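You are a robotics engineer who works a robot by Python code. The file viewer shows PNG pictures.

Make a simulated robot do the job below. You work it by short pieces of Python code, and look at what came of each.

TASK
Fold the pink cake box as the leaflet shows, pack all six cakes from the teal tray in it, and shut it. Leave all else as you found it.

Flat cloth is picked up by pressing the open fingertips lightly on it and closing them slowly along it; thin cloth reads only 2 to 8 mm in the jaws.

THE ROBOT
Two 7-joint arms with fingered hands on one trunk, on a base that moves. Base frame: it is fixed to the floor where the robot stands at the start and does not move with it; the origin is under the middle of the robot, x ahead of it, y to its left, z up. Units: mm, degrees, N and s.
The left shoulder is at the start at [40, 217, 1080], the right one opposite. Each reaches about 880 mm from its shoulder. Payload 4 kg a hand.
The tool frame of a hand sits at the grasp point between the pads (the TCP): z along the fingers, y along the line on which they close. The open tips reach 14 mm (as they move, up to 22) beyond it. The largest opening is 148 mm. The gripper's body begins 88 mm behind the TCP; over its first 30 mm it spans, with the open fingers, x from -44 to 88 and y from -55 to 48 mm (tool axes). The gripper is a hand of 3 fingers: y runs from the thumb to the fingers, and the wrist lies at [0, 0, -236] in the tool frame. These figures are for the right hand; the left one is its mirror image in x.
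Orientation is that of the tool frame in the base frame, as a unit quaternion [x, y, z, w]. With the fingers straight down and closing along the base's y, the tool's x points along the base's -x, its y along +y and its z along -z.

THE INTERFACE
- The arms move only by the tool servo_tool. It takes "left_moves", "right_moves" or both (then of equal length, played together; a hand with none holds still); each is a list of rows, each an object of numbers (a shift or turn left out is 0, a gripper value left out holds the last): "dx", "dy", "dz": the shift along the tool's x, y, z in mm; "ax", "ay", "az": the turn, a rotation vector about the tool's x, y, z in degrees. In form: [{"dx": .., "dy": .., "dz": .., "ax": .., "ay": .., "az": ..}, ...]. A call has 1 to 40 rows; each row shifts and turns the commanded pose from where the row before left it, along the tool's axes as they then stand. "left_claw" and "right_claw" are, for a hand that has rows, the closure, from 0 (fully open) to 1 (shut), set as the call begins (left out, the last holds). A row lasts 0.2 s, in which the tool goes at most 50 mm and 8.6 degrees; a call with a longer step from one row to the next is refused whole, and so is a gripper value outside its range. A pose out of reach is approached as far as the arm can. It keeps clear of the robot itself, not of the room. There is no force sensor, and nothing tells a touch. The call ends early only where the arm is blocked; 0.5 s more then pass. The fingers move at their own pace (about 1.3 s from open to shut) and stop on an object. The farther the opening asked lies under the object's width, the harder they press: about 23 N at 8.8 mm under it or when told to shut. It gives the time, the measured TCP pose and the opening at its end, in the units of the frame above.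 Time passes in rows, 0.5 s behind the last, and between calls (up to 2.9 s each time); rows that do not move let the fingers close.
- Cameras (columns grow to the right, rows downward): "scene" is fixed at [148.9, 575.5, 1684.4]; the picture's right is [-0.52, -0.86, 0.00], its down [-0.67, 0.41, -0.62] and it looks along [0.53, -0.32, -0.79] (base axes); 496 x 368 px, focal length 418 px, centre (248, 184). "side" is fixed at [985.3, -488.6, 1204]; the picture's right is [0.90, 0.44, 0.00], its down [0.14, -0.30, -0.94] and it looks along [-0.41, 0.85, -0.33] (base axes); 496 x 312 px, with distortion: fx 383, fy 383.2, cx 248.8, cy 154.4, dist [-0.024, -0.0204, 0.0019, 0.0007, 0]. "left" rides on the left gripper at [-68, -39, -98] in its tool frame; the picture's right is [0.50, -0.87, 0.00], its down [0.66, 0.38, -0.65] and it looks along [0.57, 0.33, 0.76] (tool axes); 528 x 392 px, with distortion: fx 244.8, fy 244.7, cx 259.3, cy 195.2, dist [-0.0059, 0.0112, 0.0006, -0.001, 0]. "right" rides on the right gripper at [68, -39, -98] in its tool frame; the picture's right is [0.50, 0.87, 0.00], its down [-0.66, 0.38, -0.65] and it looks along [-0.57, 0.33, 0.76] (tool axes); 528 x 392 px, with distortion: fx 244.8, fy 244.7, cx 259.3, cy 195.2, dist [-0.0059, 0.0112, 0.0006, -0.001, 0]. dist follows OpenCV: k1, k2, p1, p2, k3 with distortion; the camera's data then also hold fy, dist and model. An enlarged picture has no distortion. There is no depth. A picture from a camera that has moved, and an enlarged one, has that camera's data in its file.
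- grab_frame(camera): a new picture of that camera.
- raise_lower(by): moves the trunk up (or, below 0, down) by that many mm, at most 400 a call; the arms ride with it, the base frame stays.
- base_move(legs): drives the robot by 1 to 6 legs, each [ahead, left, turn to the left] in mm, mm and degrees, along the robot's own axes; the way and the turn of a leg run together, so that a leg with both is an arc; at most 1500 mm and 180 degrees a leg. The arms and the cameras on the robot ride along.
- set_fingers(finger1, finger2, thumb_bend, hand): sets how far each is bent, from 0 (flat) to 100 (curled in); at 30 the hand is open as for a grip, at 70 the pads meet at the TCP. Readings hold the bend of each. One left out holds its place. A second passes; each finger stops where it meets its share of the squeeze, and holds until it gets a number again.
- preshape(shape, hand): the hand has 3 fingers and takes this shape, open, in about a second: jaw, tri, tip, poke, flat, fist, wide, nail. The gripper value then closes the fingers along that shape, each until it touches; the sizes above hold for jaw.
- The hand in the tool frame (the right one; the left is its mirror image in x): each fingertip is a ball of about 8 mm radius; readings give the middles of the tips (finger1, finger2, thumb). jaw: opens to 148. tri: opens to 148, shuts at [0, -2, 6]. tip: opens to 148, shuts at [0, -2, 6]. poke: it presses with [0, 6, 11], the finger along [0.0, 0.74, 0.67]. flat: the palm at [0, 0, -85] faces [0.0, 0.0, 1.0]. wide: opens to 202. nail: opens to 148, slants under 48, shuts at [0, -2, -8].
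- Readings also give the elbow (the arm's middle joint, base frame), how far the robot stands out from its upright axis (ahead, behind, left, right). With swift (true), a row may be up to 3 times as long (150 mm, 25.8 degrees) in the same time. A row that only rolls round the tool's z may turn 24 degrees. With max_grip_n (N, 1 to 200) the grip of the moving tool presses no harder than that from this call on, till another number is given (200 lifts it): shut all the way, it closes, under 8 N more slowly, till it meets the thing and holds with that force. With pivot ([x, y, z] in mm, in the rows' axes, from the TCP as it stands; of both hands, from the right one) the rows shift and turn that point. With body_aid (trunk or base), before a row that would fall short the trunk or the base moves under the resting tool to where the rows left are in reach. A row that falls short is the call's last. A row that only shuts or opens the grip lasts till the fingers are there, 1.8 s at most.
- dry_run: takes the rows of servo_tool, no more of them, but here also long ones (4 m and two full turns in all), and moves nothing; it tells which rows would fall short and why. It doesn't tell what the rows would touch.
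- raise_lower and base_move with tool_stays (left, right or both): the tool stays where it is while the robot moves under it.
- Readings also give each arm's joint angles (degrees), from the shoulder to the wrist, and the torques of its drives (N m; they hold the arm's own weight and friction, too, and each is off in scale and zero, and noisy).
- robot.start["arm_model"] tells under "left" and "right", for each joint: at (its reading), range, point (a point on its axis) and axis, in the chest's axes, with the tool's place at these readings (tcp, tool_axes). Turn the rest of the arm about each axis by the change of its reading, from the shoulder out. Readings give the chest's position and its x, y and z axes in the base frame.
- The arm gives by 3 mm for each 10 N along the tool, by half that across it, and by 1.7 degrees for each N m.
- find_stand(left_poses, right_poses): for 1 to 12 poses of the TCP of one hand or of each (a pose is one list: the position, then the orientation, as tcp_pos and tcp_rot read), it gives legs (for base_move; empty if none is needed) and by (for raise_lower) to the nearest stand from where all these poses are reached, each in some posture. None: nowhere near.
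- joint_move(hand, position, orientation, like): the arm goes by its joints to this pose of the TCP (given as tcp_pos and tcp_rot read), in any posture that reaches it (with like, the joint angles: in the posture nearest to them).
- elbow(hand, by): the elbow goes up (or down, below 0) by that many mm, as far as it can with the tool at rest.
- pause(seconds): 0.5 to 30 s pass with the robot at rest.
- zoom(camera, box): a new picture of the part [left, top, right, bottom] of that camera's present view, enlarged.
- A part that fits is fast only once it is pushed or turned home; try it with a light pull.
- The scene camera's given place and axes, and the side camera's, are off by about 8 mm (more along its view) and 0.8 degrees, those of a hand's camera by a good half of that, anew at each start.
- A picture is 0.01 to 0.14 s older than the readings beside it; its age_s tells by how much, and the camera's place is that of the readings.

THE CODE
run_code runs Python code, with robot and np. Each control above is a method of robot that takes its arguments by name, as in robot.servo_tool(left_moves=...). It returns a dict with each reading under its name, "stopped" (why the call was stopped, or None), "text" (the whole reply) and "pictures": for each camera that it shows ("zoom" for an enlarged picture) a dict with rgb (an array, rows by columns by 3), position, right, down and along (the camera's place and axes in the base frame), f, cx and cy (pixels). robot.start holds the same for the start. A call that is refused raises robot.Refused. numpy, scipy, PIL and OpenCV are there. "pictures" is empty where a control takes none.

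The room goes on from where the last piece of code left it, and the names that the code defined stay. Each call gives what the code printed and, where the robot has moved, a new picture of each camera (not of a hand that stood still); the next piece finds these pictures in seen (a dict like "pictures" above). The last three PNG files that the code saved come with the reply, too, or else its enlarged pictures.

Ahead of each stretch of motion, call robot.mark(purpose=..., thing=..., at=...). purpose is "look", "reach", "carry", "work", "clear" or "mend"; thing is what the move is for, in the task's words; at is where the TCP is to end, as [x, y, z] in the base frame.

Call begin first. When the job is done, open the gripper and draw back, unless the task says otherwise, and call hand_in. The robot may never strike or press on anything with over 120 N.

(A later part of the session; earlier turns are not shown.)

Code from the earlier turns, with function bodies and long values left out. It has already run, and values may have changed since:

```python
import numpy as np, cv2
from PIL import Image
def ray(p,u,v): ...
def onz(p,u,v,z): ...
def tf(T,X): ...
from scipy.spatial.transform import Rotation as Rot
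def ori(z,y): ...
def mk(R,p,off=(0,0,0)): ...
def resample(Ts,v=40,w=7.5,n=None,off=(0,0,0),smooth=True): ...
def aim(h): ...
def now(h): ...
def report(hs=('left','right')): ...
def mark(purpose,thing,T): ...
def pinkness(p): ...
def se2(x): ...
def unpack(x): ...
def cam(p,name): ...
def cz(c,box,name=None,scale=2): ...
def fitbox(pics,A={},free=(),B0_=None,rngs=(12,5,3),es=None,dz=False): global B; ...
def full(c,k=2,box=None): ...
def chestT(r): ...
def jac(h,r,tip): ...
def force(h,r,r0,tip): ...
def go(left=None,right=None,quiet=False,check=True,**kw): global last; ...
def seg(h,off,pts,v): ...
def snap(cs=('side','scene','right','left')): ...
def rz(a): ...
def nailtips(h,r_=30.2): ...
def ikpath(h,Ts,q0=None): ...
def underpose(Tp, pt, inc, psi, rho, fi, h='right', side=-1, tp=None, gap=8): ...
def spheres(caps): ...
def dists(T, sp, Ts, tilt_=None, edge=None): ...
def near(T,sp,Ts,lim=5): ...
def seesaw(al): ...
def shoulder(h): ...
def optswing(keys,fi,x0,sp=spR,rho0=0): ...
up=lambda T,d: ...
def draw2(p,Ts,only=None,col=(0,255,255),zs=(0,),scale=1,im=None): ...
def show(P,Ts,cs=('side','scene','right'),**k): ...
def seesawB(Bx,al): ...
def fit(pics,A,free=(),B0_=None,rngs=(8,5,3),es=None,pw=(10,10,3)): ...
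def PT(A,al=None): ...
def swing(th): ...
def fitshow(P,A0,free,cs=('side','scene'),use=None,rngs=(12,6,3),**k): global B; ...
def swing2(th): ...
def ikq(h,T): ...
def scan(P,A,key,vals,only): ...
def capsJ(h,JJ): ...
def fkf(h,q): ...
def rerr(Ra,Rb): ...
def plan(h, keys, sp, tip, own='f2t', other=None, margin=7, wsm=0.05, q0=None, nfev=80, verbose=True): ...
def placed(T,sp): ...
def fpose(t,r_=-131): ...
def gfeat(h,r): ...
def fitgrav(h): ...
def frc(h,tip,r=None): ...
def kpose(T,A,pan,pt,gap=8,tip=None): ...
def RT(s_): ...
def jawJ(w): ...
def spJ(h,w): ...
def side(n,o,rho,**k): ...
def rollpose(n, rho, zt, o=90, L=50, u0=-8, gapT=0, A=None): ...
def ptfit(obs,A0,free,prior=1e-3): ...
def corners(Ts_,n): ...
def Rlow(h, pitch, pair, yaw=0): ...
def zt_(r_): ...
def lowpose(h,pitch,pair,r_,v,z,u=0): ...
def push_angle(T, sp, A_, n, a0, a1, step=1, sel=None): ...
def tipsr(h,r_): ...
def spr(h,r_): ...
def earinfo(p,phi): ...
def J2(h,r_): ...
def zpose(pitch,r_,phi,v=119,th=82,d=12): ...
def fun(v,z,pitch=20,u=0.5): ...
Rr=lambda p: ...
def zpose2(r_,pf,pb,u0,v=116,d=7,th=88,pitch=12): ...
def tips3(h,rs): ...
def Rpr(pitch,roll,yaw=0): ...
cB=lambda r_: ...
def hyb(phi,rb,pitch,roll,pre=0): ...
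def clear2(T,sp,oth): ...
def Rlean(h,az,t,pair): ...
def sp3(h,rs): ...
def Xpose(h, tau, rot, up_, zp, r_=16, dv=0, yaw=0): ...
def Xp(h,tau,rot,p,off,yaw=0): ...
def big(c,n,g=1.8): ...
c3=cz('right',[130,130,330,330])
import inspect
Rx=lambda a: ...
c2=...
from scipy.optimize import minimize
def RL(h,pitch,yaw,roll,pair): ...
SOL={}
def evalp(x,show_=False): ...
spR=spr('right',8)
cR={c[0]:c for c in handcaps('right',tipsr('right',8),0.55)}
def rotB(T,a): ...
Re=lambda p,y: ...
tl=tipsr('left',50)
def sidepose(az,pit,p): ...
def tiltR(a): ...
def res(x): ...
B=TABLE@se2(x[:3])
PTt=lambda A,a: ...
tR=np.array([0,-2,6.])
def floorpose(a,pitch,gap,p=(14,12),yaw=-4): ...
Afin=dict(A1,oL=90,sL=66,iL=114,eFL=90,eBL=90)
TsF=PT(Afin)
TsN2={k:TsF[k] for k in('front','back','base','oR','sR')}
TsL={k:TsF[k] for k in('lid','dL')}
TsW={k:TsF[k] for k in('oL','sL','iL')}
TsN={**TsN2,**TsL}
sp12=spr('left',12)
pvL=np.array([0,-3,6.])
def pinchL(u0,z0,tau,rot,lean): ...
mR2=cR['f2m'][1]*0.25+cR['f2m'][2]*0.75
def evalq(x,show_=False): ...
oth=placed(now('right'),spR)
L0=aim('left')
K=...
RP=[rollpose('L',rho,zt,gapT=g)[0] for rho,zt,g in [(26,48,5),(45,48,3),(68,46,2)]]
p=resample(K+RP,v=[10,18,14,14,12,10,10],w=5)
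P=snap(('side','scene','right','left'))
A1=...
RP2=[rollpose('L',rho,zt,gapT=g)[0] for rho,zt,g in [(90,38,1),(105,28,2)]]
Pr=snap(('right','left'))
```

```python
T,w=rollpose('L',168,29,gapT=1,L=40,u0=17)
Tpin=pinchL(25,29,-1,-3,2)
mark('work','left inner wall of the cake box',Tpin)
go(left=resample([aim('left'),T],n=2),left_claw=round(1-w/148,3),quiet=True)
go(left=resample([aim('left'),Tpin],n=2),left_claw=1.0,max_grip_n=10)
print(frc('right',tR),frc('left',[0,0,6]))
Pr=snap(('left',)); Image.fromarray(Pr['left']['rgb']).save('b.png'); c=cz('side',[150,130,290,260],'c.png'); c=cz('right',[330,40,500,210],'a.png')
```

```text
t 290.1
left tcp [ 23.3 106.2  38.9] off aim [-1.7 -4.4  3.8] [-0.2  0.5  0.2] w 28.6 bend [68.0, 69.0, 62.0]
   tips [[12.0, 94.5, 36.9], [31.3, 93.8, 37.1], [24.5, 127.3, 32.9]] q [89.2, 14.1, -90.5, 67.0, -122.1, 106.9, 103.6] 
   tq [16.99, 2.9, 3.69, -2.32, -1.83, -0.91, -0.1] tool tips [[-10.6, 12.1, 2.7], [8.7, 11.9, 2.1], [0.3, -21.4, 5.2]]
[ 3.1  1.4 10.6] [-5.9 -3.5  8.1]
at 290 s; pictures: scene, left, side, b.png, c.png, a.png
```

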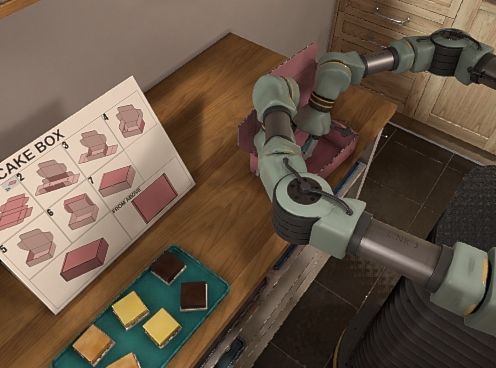

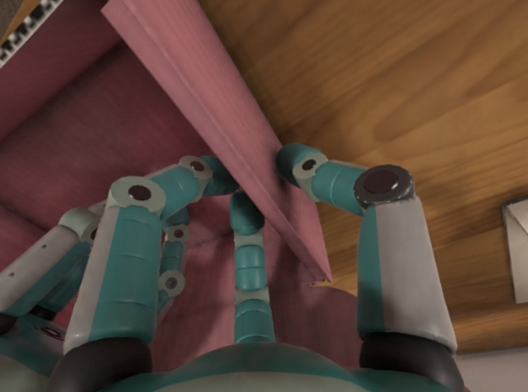

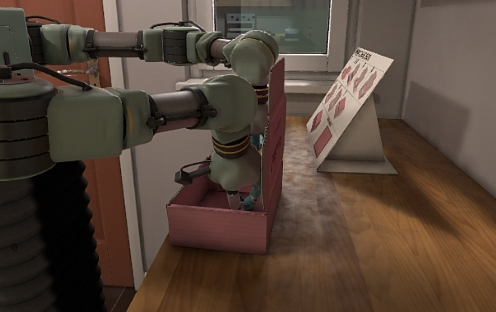

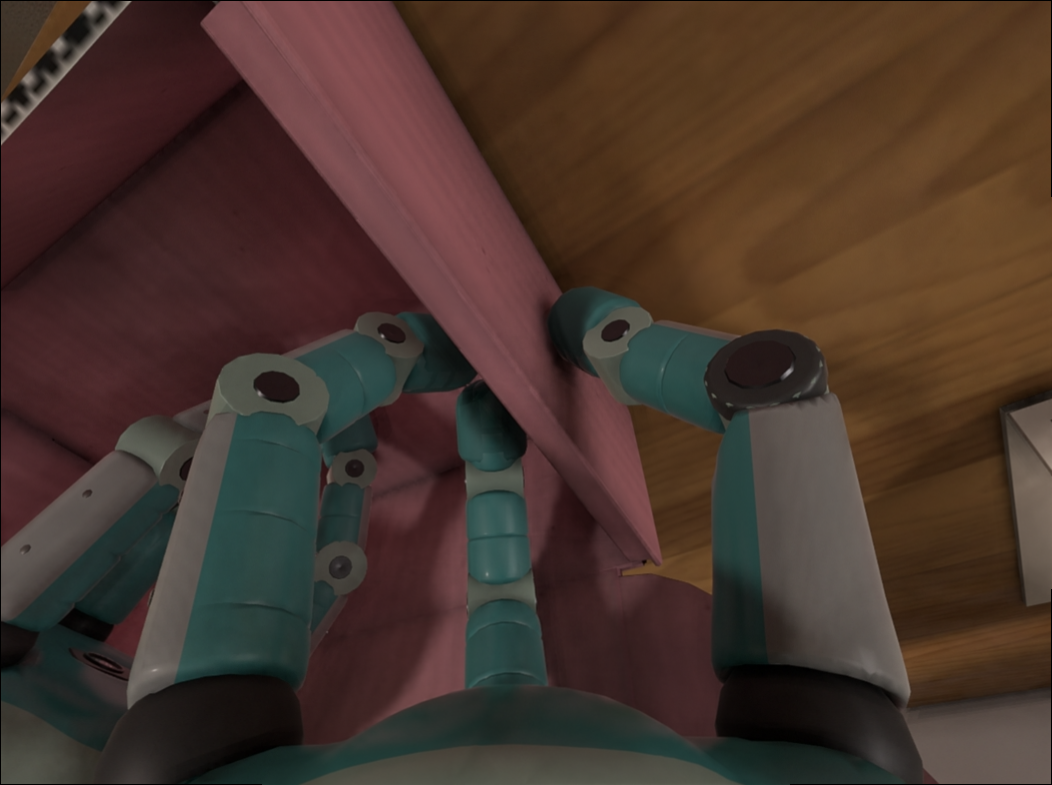

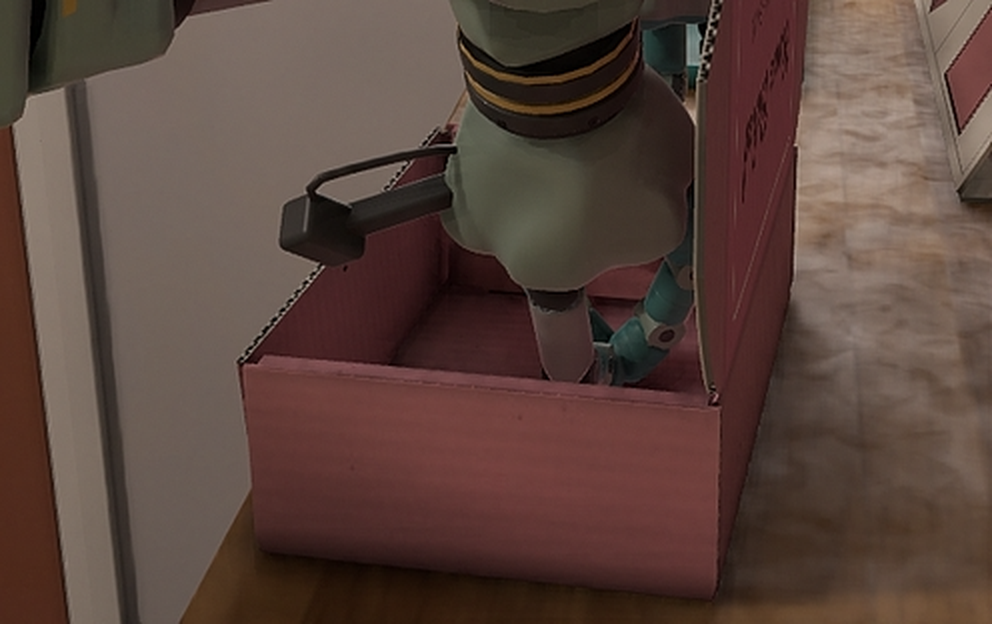

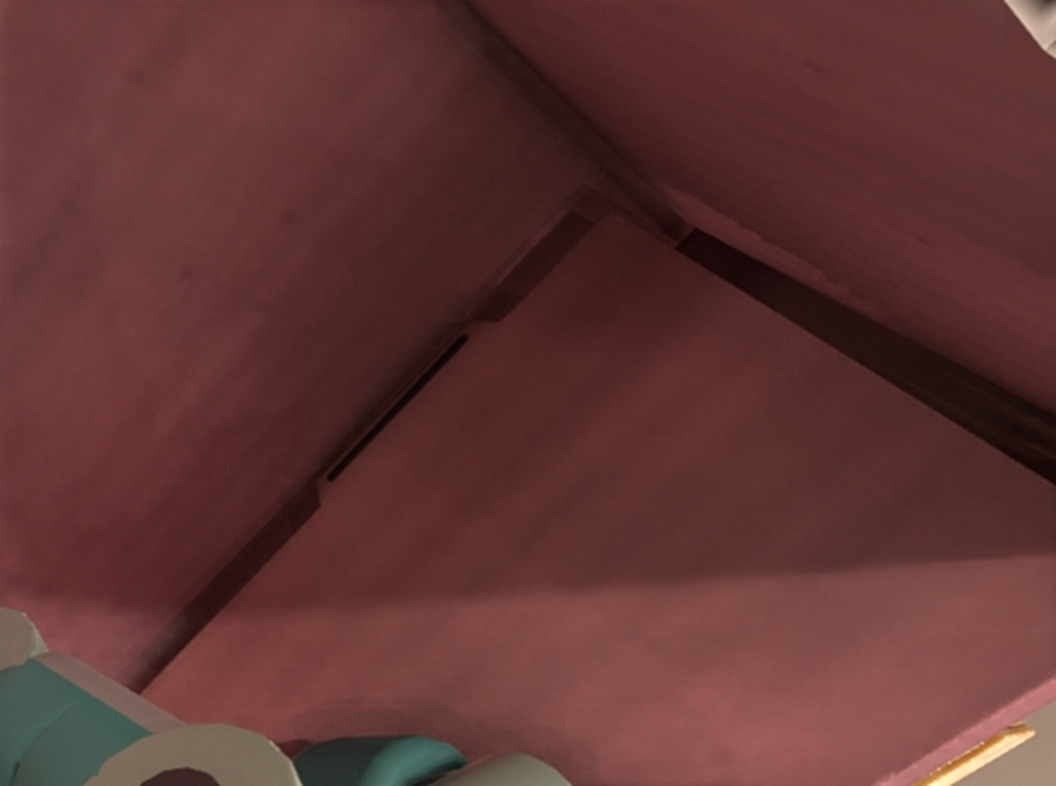

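```python
P=snap(('side','scene','right','left'))
B=B@se2([3,0,-3])
A1=fitshow(P,dict(A1,oL=90,sL=75,iL=95,eFL=90,eBL=90),['back','lid'],cs=('side','right','left'),rngs=(12,6,3))
report()
```

```text
box on table [-49.3 -14.2] -5.61 [(49, 0.34), (49, 0.32), (4, 2.77), (7, 2.15)] {'back': 90.7, 'lid': -0.8, 'front': 86.5, 'eFR': 90, 'eBR': 90, 'eFL': 90, 'eBL': 90, 'oR': 90, 'sR': 90, 'iR': 90, 'oL': 90, 'sL': 75, 'iL': 95}
left tcp [ 11.2 105.3  38.9] off aim [-1.4 -4.4  3.8] [-0.2  0.5  0.2] w 28.6 bend [68.0, 69.0, 62.0]
   tips [[0.6, 93.0, 36.9], [19.9, 93.4, 37.1], [11.1, 126.5, 32.9]] q [89.2, 14.1, -90.5, 67.0, -122.1, 106.9, 103.6] 
   tq [16.99, 2.9, 3.69, -2.32, -1.83, -0.91, -0.1] tool tips [[-10.6, 12.1, 2.7], [8.7, 11.9, 2.1], [0.3, -21.4, 5.2]]
right tcp [12.4 13.  11.8] off aim [5.6 0.3 6.2] [ 0.7 -0.4 -0.2] w 0.0 bend [71.0, 70.0, 70.0]
   tips [[10.8, 21.6, 9.4], [19.2, 19.4, 8.9], [12.3, 13.8, 5.9]] q [83.1, 24.0, -89.3, 79.2, -104.4, 75.8, 126.8] 
   tq [13.77, 1.05, 1.69, 0.67, 0.38, 1.1, -0.16] tool tips [[1.7, 6.6, 5.9], [-6.8, 4.5, 5.4], [0.1, -1.9, 5.7]]
at 290 s; pictures: a.png, b.png, c.png
```

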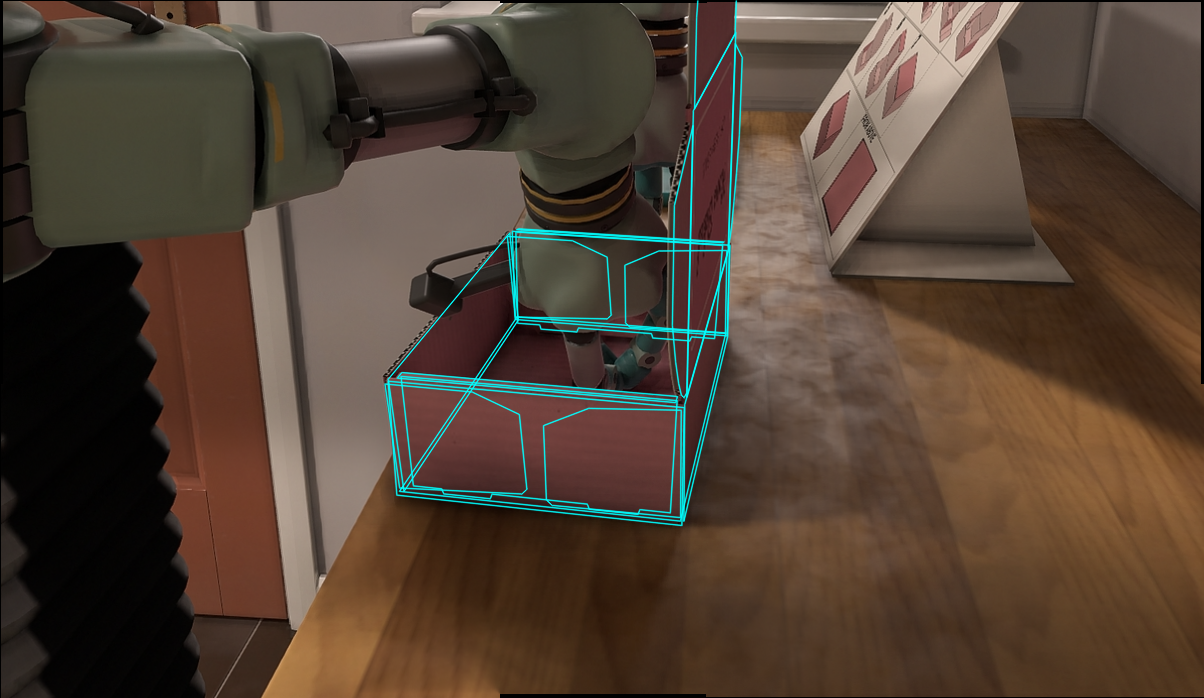

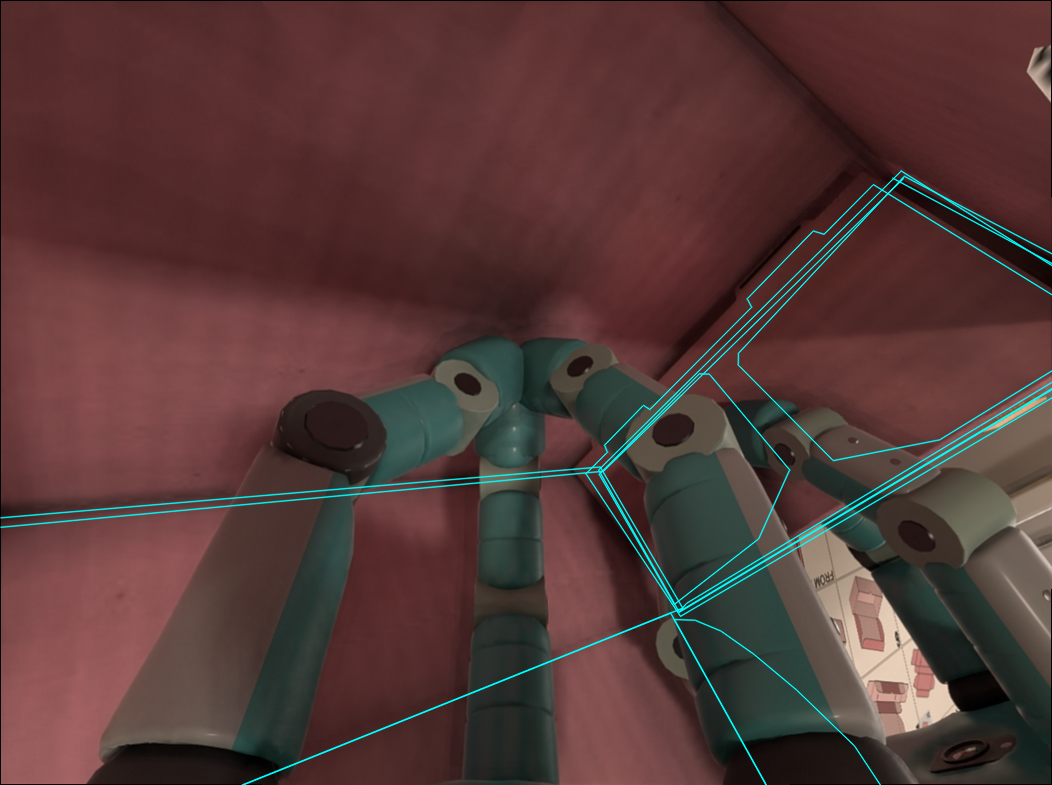

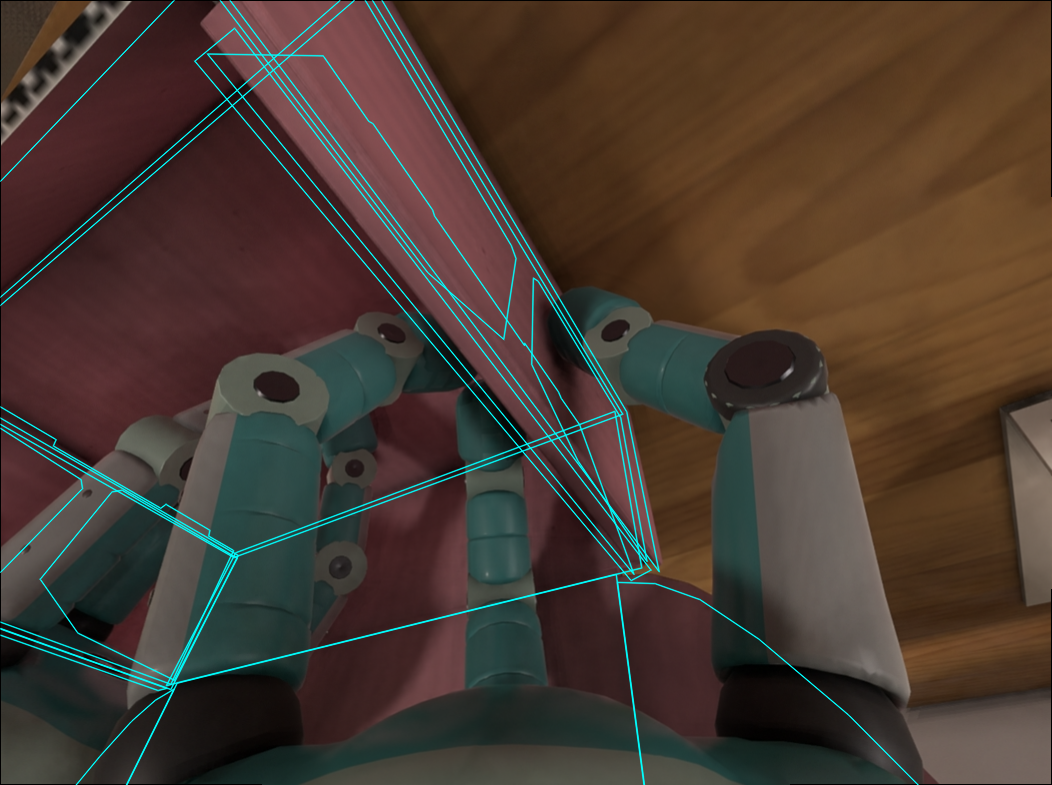

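```python
L0=aim('left'); Ln=now('left'); L1=mk(rz(-3.4)@L0[:3,:3],[11.2,109.5,41.5])
mark('work','left inner wall of the cake box',L1)
go(left=resample([L0,L1],n=3),left_claw=1.0,max_grip_n=200)
print(frc('right',tR),frc('left',[0,0,6]))
Pr=snap(('left',)); Image.fromarray(Pr['left']['rgb']).save('b.png'); c=cz('side',[150,130,290,260],'c.png'); c=cz('right',[330,40,500,210],'a.png')
```

```text
t 291.0
left tcp [ 11.4 104.8  39.4] off aim [ 0.2 -4.7 -2.1] [ 0.   0.4 -0. ] w 26.1 bend [71.0, 71.0, 63.0]
   tips [[5.5, 94.1, 38.8], [16.6, 93.3, 38.3], [11.9, 123.4, 33.9]] q [89.6, 14.2, -91.1, 67.3, -121.7, 106.8, 100.4] 
   tq [21.67, 2.54, 6.71, -1.18, -1.12, -0.51, -0.14] tool tips [[-5.3, 11.0, 1.1], [5.8, 11.2, 1.4], [-0.4, -18.7, 4.9]]
[ 2.2  0.9 12.1] [-3.1 -2.9 -2.7]
at 291 s; pictures: scene, left, side, b.png, c.png, a.png
```

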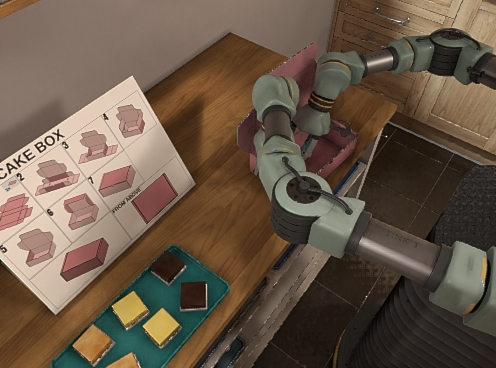

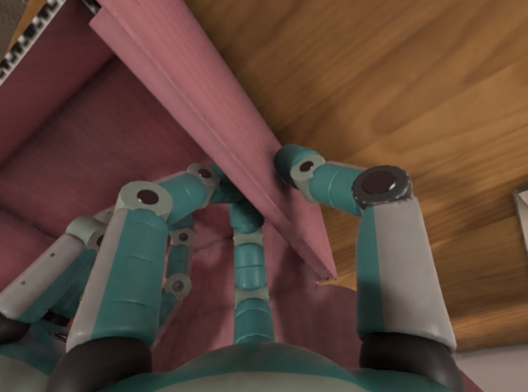

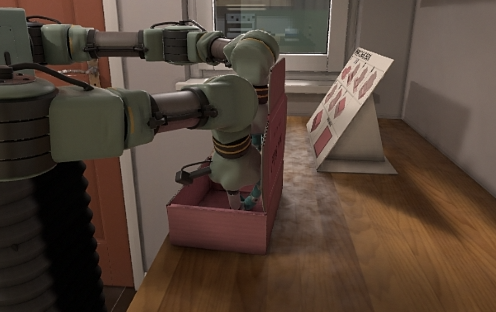

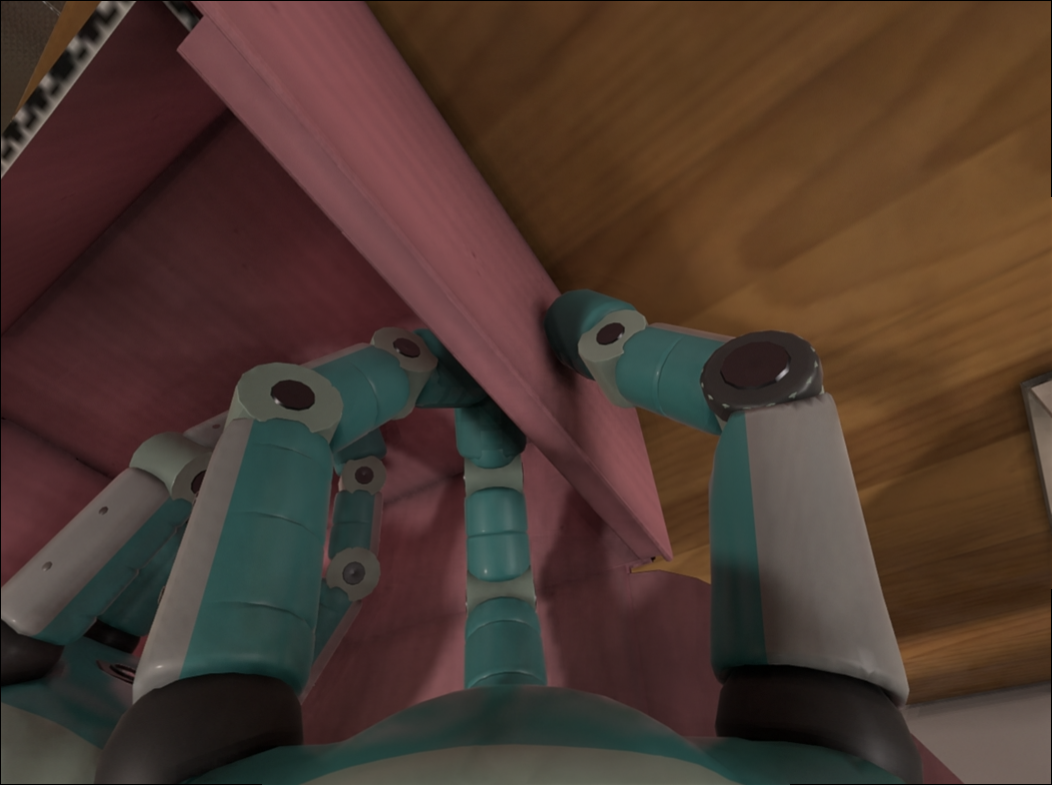

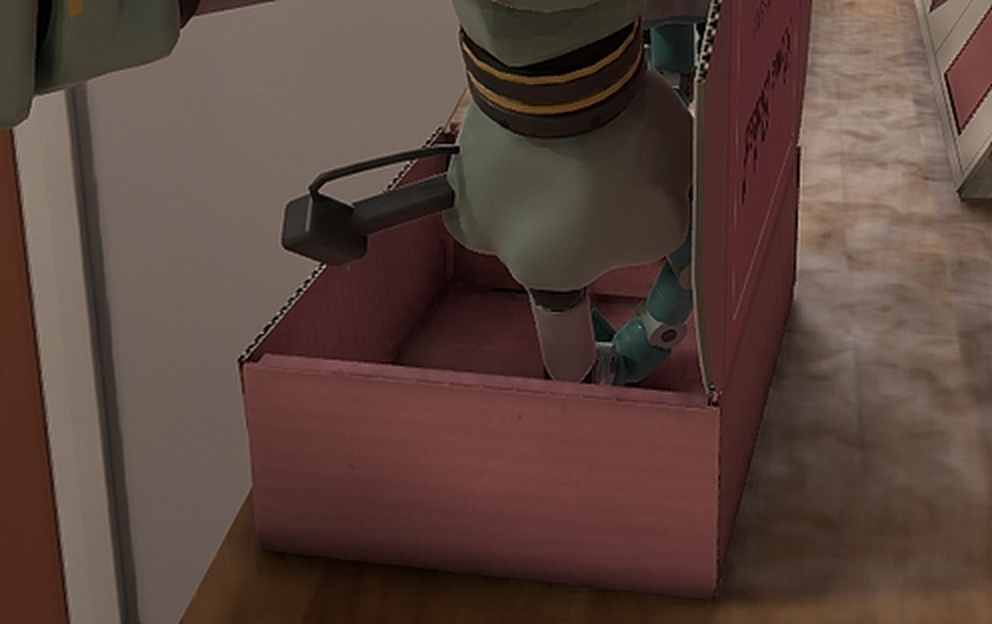

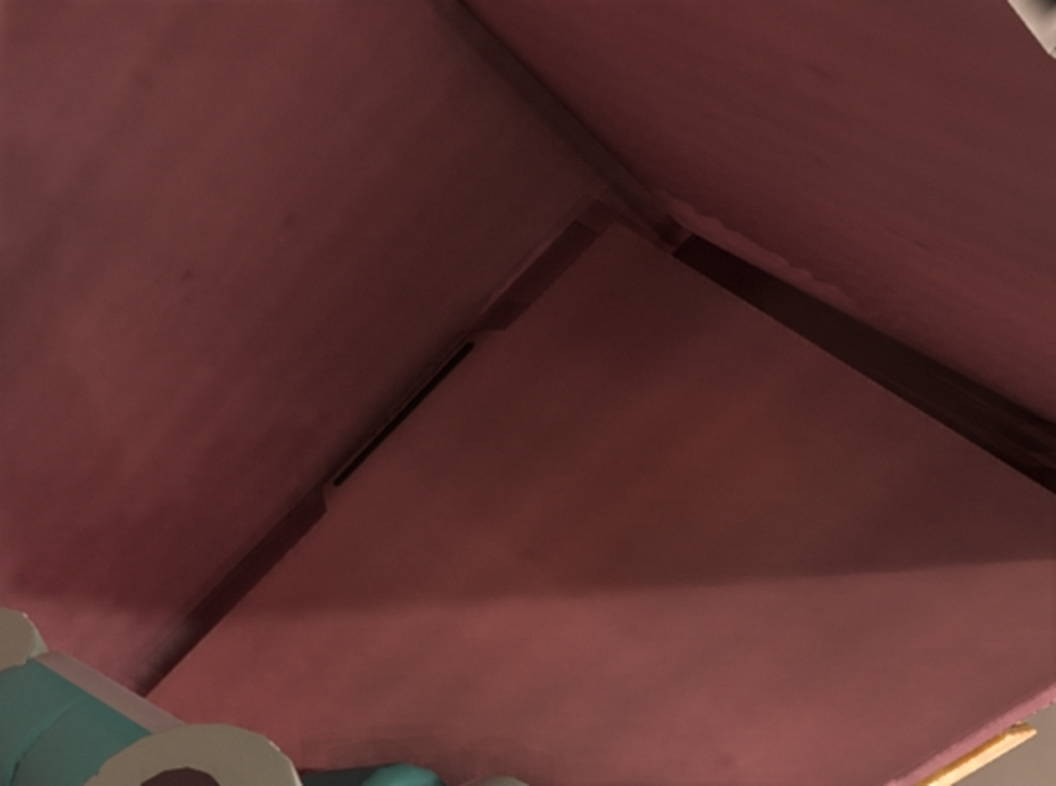

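```python
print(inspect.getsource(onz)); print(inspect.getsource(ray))
c=cz('right',[330,40,500,210],None); print(c['rgb'].shape); big(c,'a',2.2)
Bi=np.linalg.inv(B)
def onzB(c,uv,z):
    o=tf(Bi,c['position']); d=Bi[:3,:3]@ray(c,uv); return o+d*(z-o[2])/d[2]
k=c['rgb'].shape[1]/1052 if False else 0.5
for uv in [(478,330),(328,487),(612,225),(148,692)]:
    print(uv,[onzB(c,np.array(uv)*k,z).round(1).tolist() for z in (0,3)])
c2=cz('left',[40,0,200,120],None); big(c2,'b',1.6)
c3=cz('left',[280,230,380,320],None); big(c3,'c',1.6)
```

```text
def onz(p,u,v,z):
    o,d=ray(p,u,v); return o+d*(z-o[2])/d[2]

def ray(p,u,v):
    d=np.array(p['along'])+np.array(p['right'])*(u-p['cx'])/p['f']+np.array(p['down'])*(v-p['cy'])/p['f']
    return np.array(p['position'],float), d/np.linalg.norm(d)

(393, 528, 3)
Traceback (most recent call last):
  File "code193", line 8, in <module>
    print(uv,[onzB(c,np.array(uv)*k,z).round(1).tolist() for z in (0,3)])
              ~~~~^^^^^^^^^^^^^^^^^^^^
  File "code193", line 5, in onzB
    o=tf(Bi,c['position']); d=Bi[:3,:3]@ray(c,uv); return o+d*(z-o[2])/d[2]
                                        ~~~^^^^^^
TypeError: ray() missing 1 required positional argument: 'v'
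at 291 s; pictures: a.png
```

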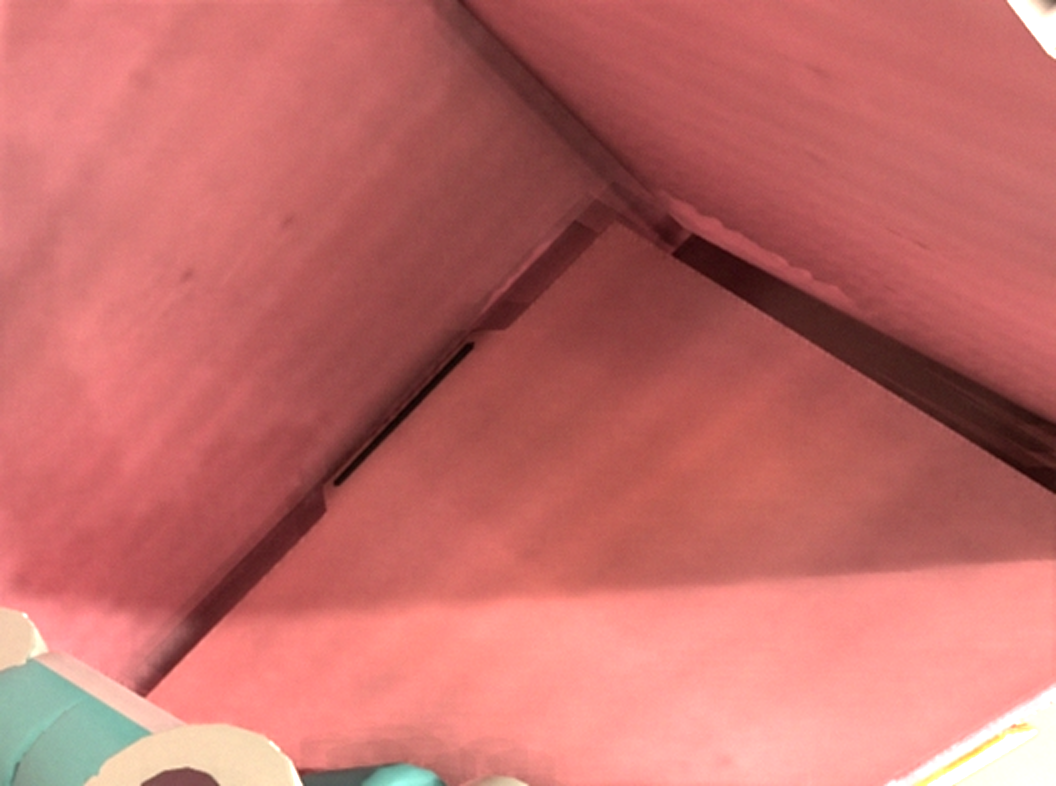

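```python
def onzB(c,uv,z):
    o,d=ray(c,*uv); Bi=np.linalg.inv(B); o=tf(Bi,o); d=Bi[:3,:3]@d; return o+d*(z-o[2])/d[2]
for uv in [(475,332),(325,487),(612,225),(148,692),(690,238),(440,2)]:
    print(uv,[onzB(c,np.array(uv)*0.5,z).round(1).tolist() for z in (0,3)])
c2=cz('left',[40,0,200,120],None); big(c2,'b',1.6)
c3=cz('left',[280,230,380,320],None); big(c3,'c',1.6)
c4=cz('side',[190,140,240,190],None); big(c4,'a',2.5)
```

```text
(475, 332) [[-52.6, 93.2, 0.0], [-53.0, 87.6, 3.0]]
(325, 487) [[-27.1, 92.8, 0.0], [-28.4, 87.2, 3.0]]
(612, 225) [[-69.7, 99.6, 0.0], [-69.4, 93.8, 3.0]]
(148, 692) [[15.1, 97.3, 0.0], [12.3, 91.6, 3.0]]
(690, 238) [[-73.8, 117.6, -0.0], [-73.4, 111.1, 3.0]]
(440, 2) [[-73.7, 45.6, 0.0], [-73.3, 41.7, 3.0]]
at 291 s; pictures: b.png, c.png, a.png
```

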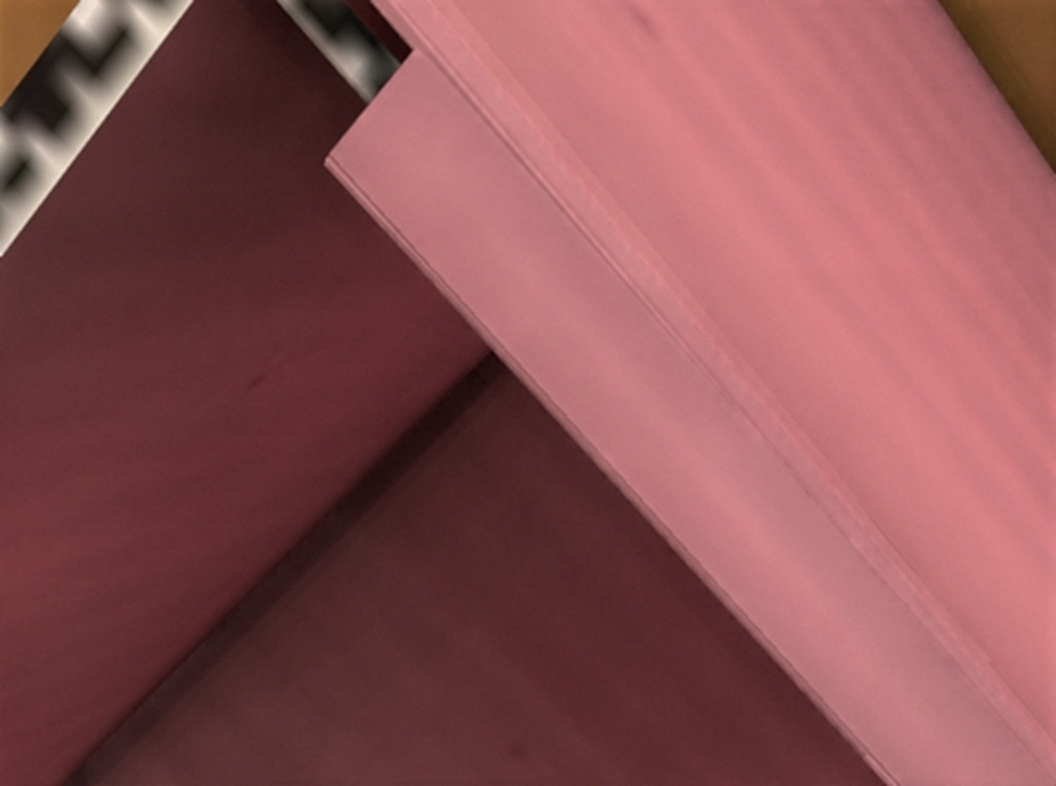

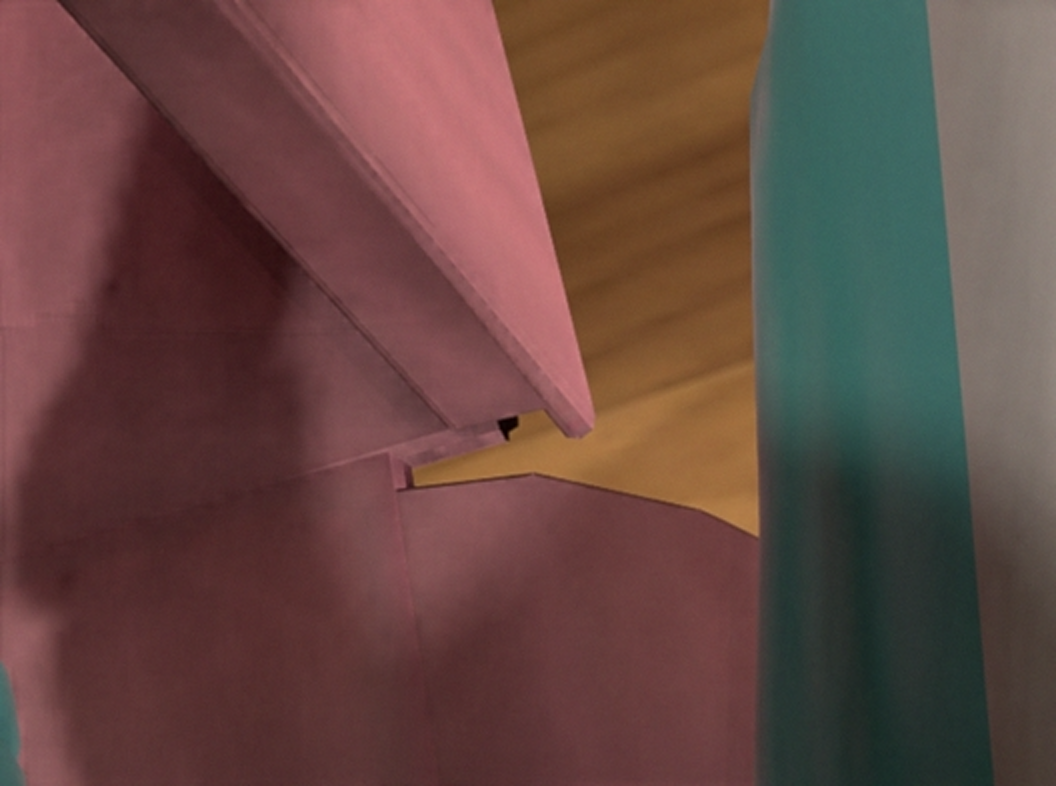

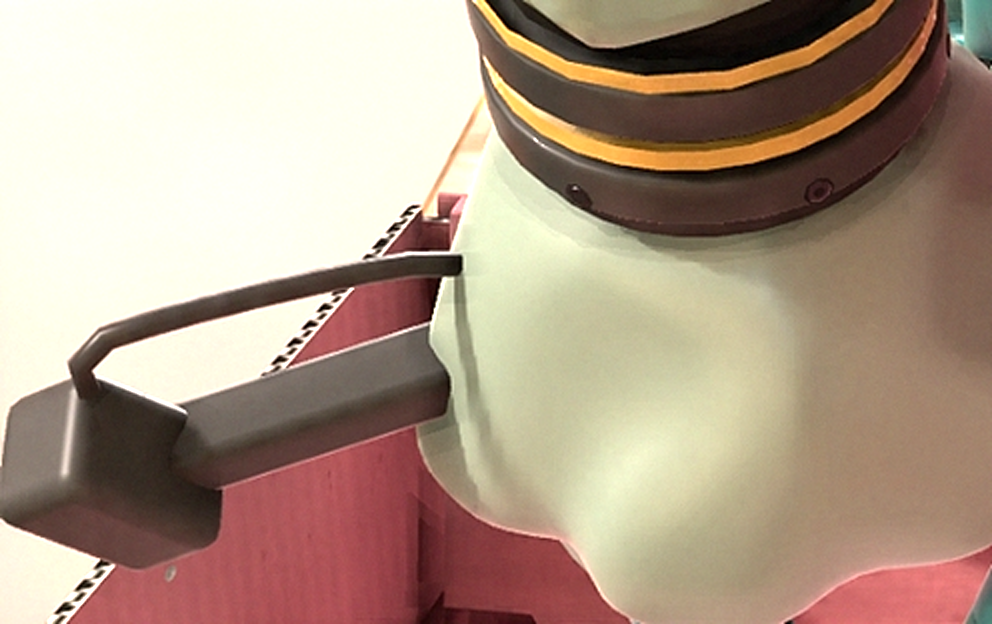

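```python
L0=aim('left'); th=np.array([0,-18.,5]); pth=tf(L0,th)
L1=mk(Rx(-14)@L0[:3,:3],pth+[0,0,-1],th)
print(ikpath('left',[L1]))
mark('work','left inner wall of the cake box',L1)
go(left=resample([L0,L1],w=3.5,off=th))
print(frc('right',tR),frc('left',[0,0,6]))
Pr=snap(('left',)); Image.fromarray(Pr['left']['rgb']).save('b.png'); c=cz('side',[150,130,290,260],'c.png'); c=cz('right',[330,40,500,210],'a.png')
```

```text
[[  84.   21.  -82.   69. -115.  101.   97.    0.]]
t 292.7
left tcp [ 11.6 110.5  40.6] off aim [ 0.4 -0.9 -4. ] [0.6 0.4 0. ] w 23.1 bend [72.0, 72.0, 64.0]
   tips [[6.5, 105.4, 41.6], [17.9, 105.8, 42.3], [12.0, 124.9, 32.0]] q [84.8, 20.7, -82.7, 69.5, -115.6, 100.9, 97.9] 
   tq [23.32, -1.2, 9.56, 0.7, 0.76, -0.33, -0.05] tool tips [[-4.8, 5.4, 0.5], [6.6, 4.7, -0.5], [-0.3, -16.2, 4.5]]
[ 2.5 -0.8 12. ] [-1.   2.4 -7.7]
at 293 s; pictures: scene, left, side, b.png, c.png, a.png
```

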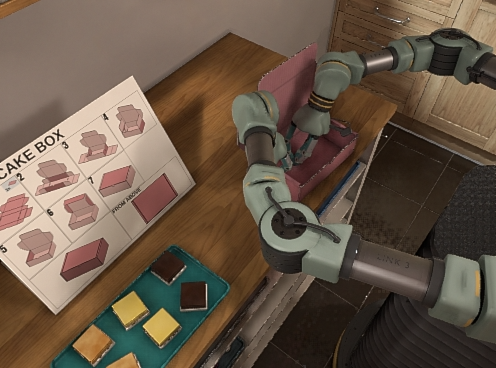

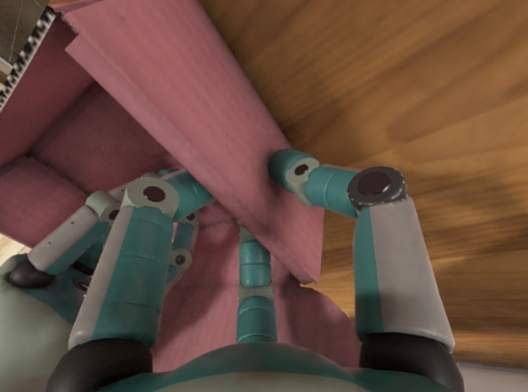

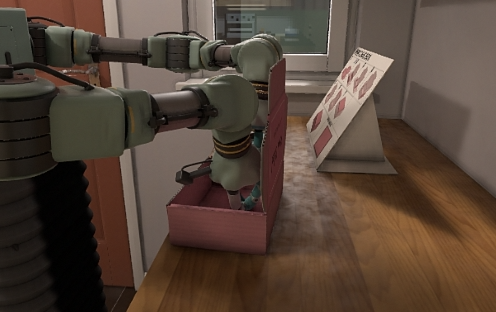

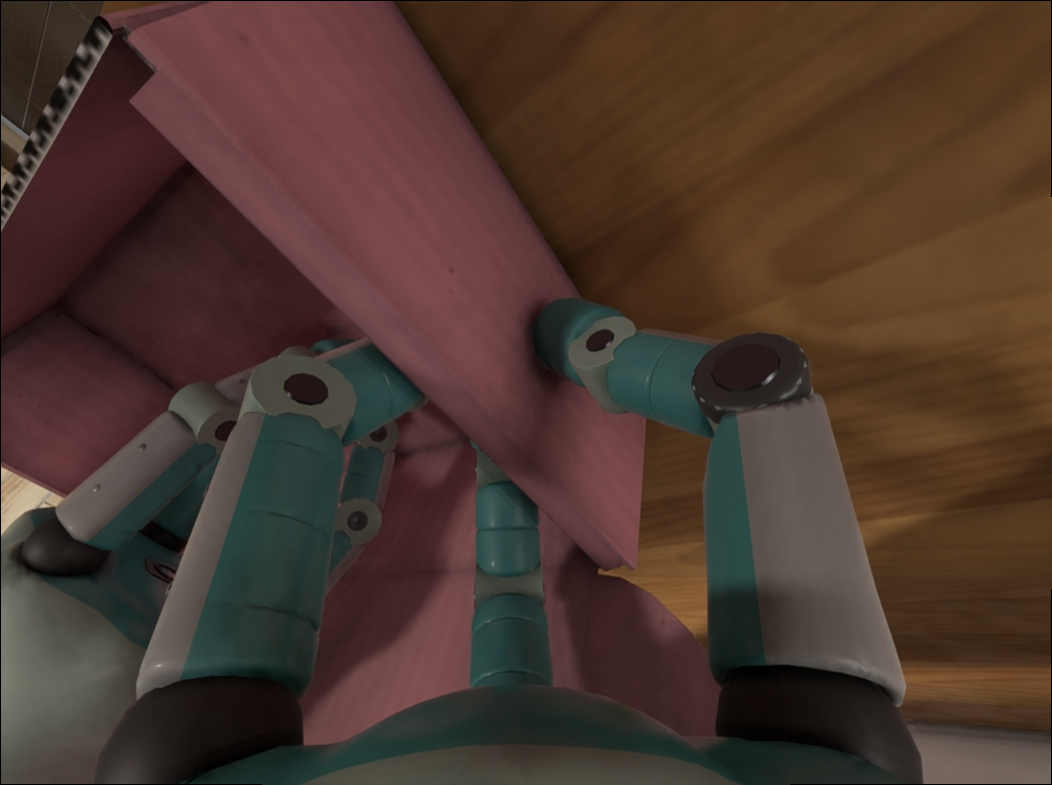

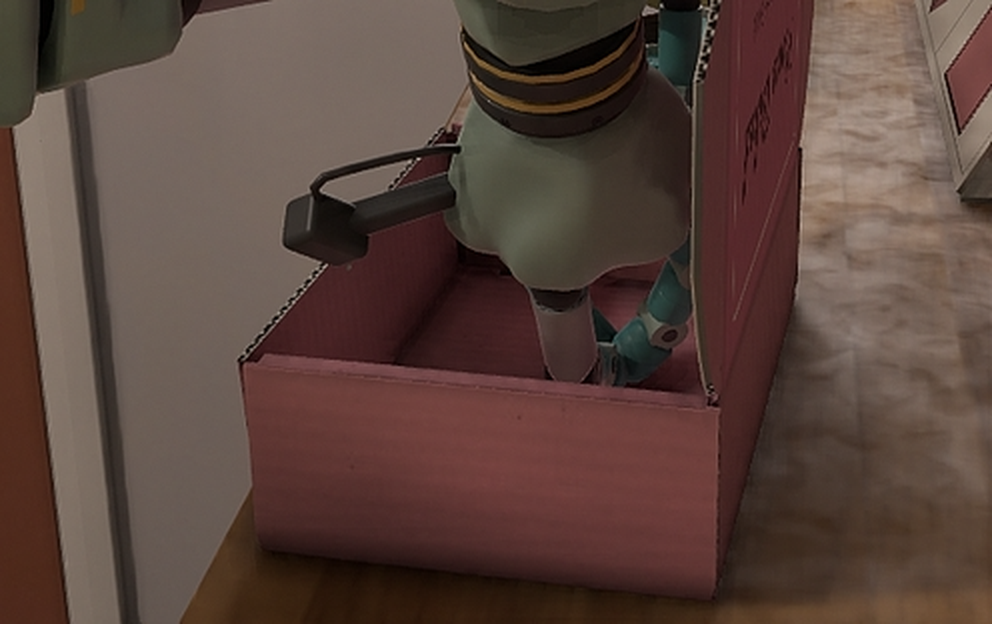

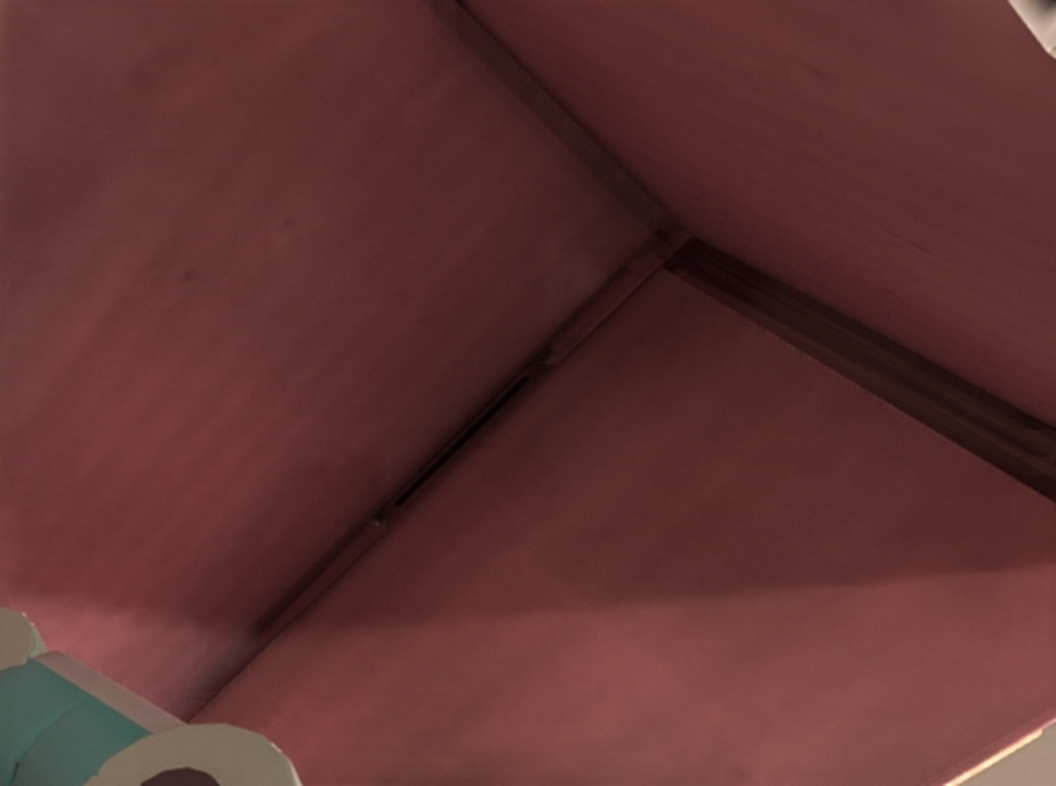

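```python
L0=aim('left'); pth=tf(L0,th)
L1=mk(Rx(17)@L0[:3,:3],pth+[0,-0.5,-9],th)
print(ikpath('left',[L1]),clear2(L1,sp12,placed(now('right'),spR)))
mark('work','left inner wall of the cake box',L1)
go(left=resample([L0,L1],w=3.5,off=th))
print(frc('right',tR),frc('left',[0,0,6]))
Pr=snap(('left',)); Image.fromarray(Pr['left']['rgb']).save('b.png'); c=cz('right',[380,65,470,135],None); big(c,'c',2.5); c=cz('right',[330,40,500,210],'a.png')
```

```text
[[  90.   13.  -93.   66. -123.  107.  100.    0.]] (50.4, 'f1p')
t 294.2
left tcp [ 12.7 108.1  36.9] off aim [ 1.5 -0.6  6.4] [0.1 0.2 0.2] w 23.0 bend [72.0, 73.0, 64.0]
   tips [[7.6, 105.2, 37.8], [17.2, 104.5, 37.4], [13.1, 124.4, 32.7]] q [90.4, 12.6, -93.3, 66.0, -122.7, 107.6, 100.4] 
   tq [14.72, -2.58, 4.53, -0.32, -0.03, -0.88, -0.15] tool tips [[-4.9, 3.2, -0.8], [4.7, 3.4, -0.7], [-0.3, -16.2, 4.5]]
[ 3.7  0.2 11.6] [-3.5  4.7 11.5]
at 294 s; pictures: scene, left, side, b.png, c.png, a.png
```

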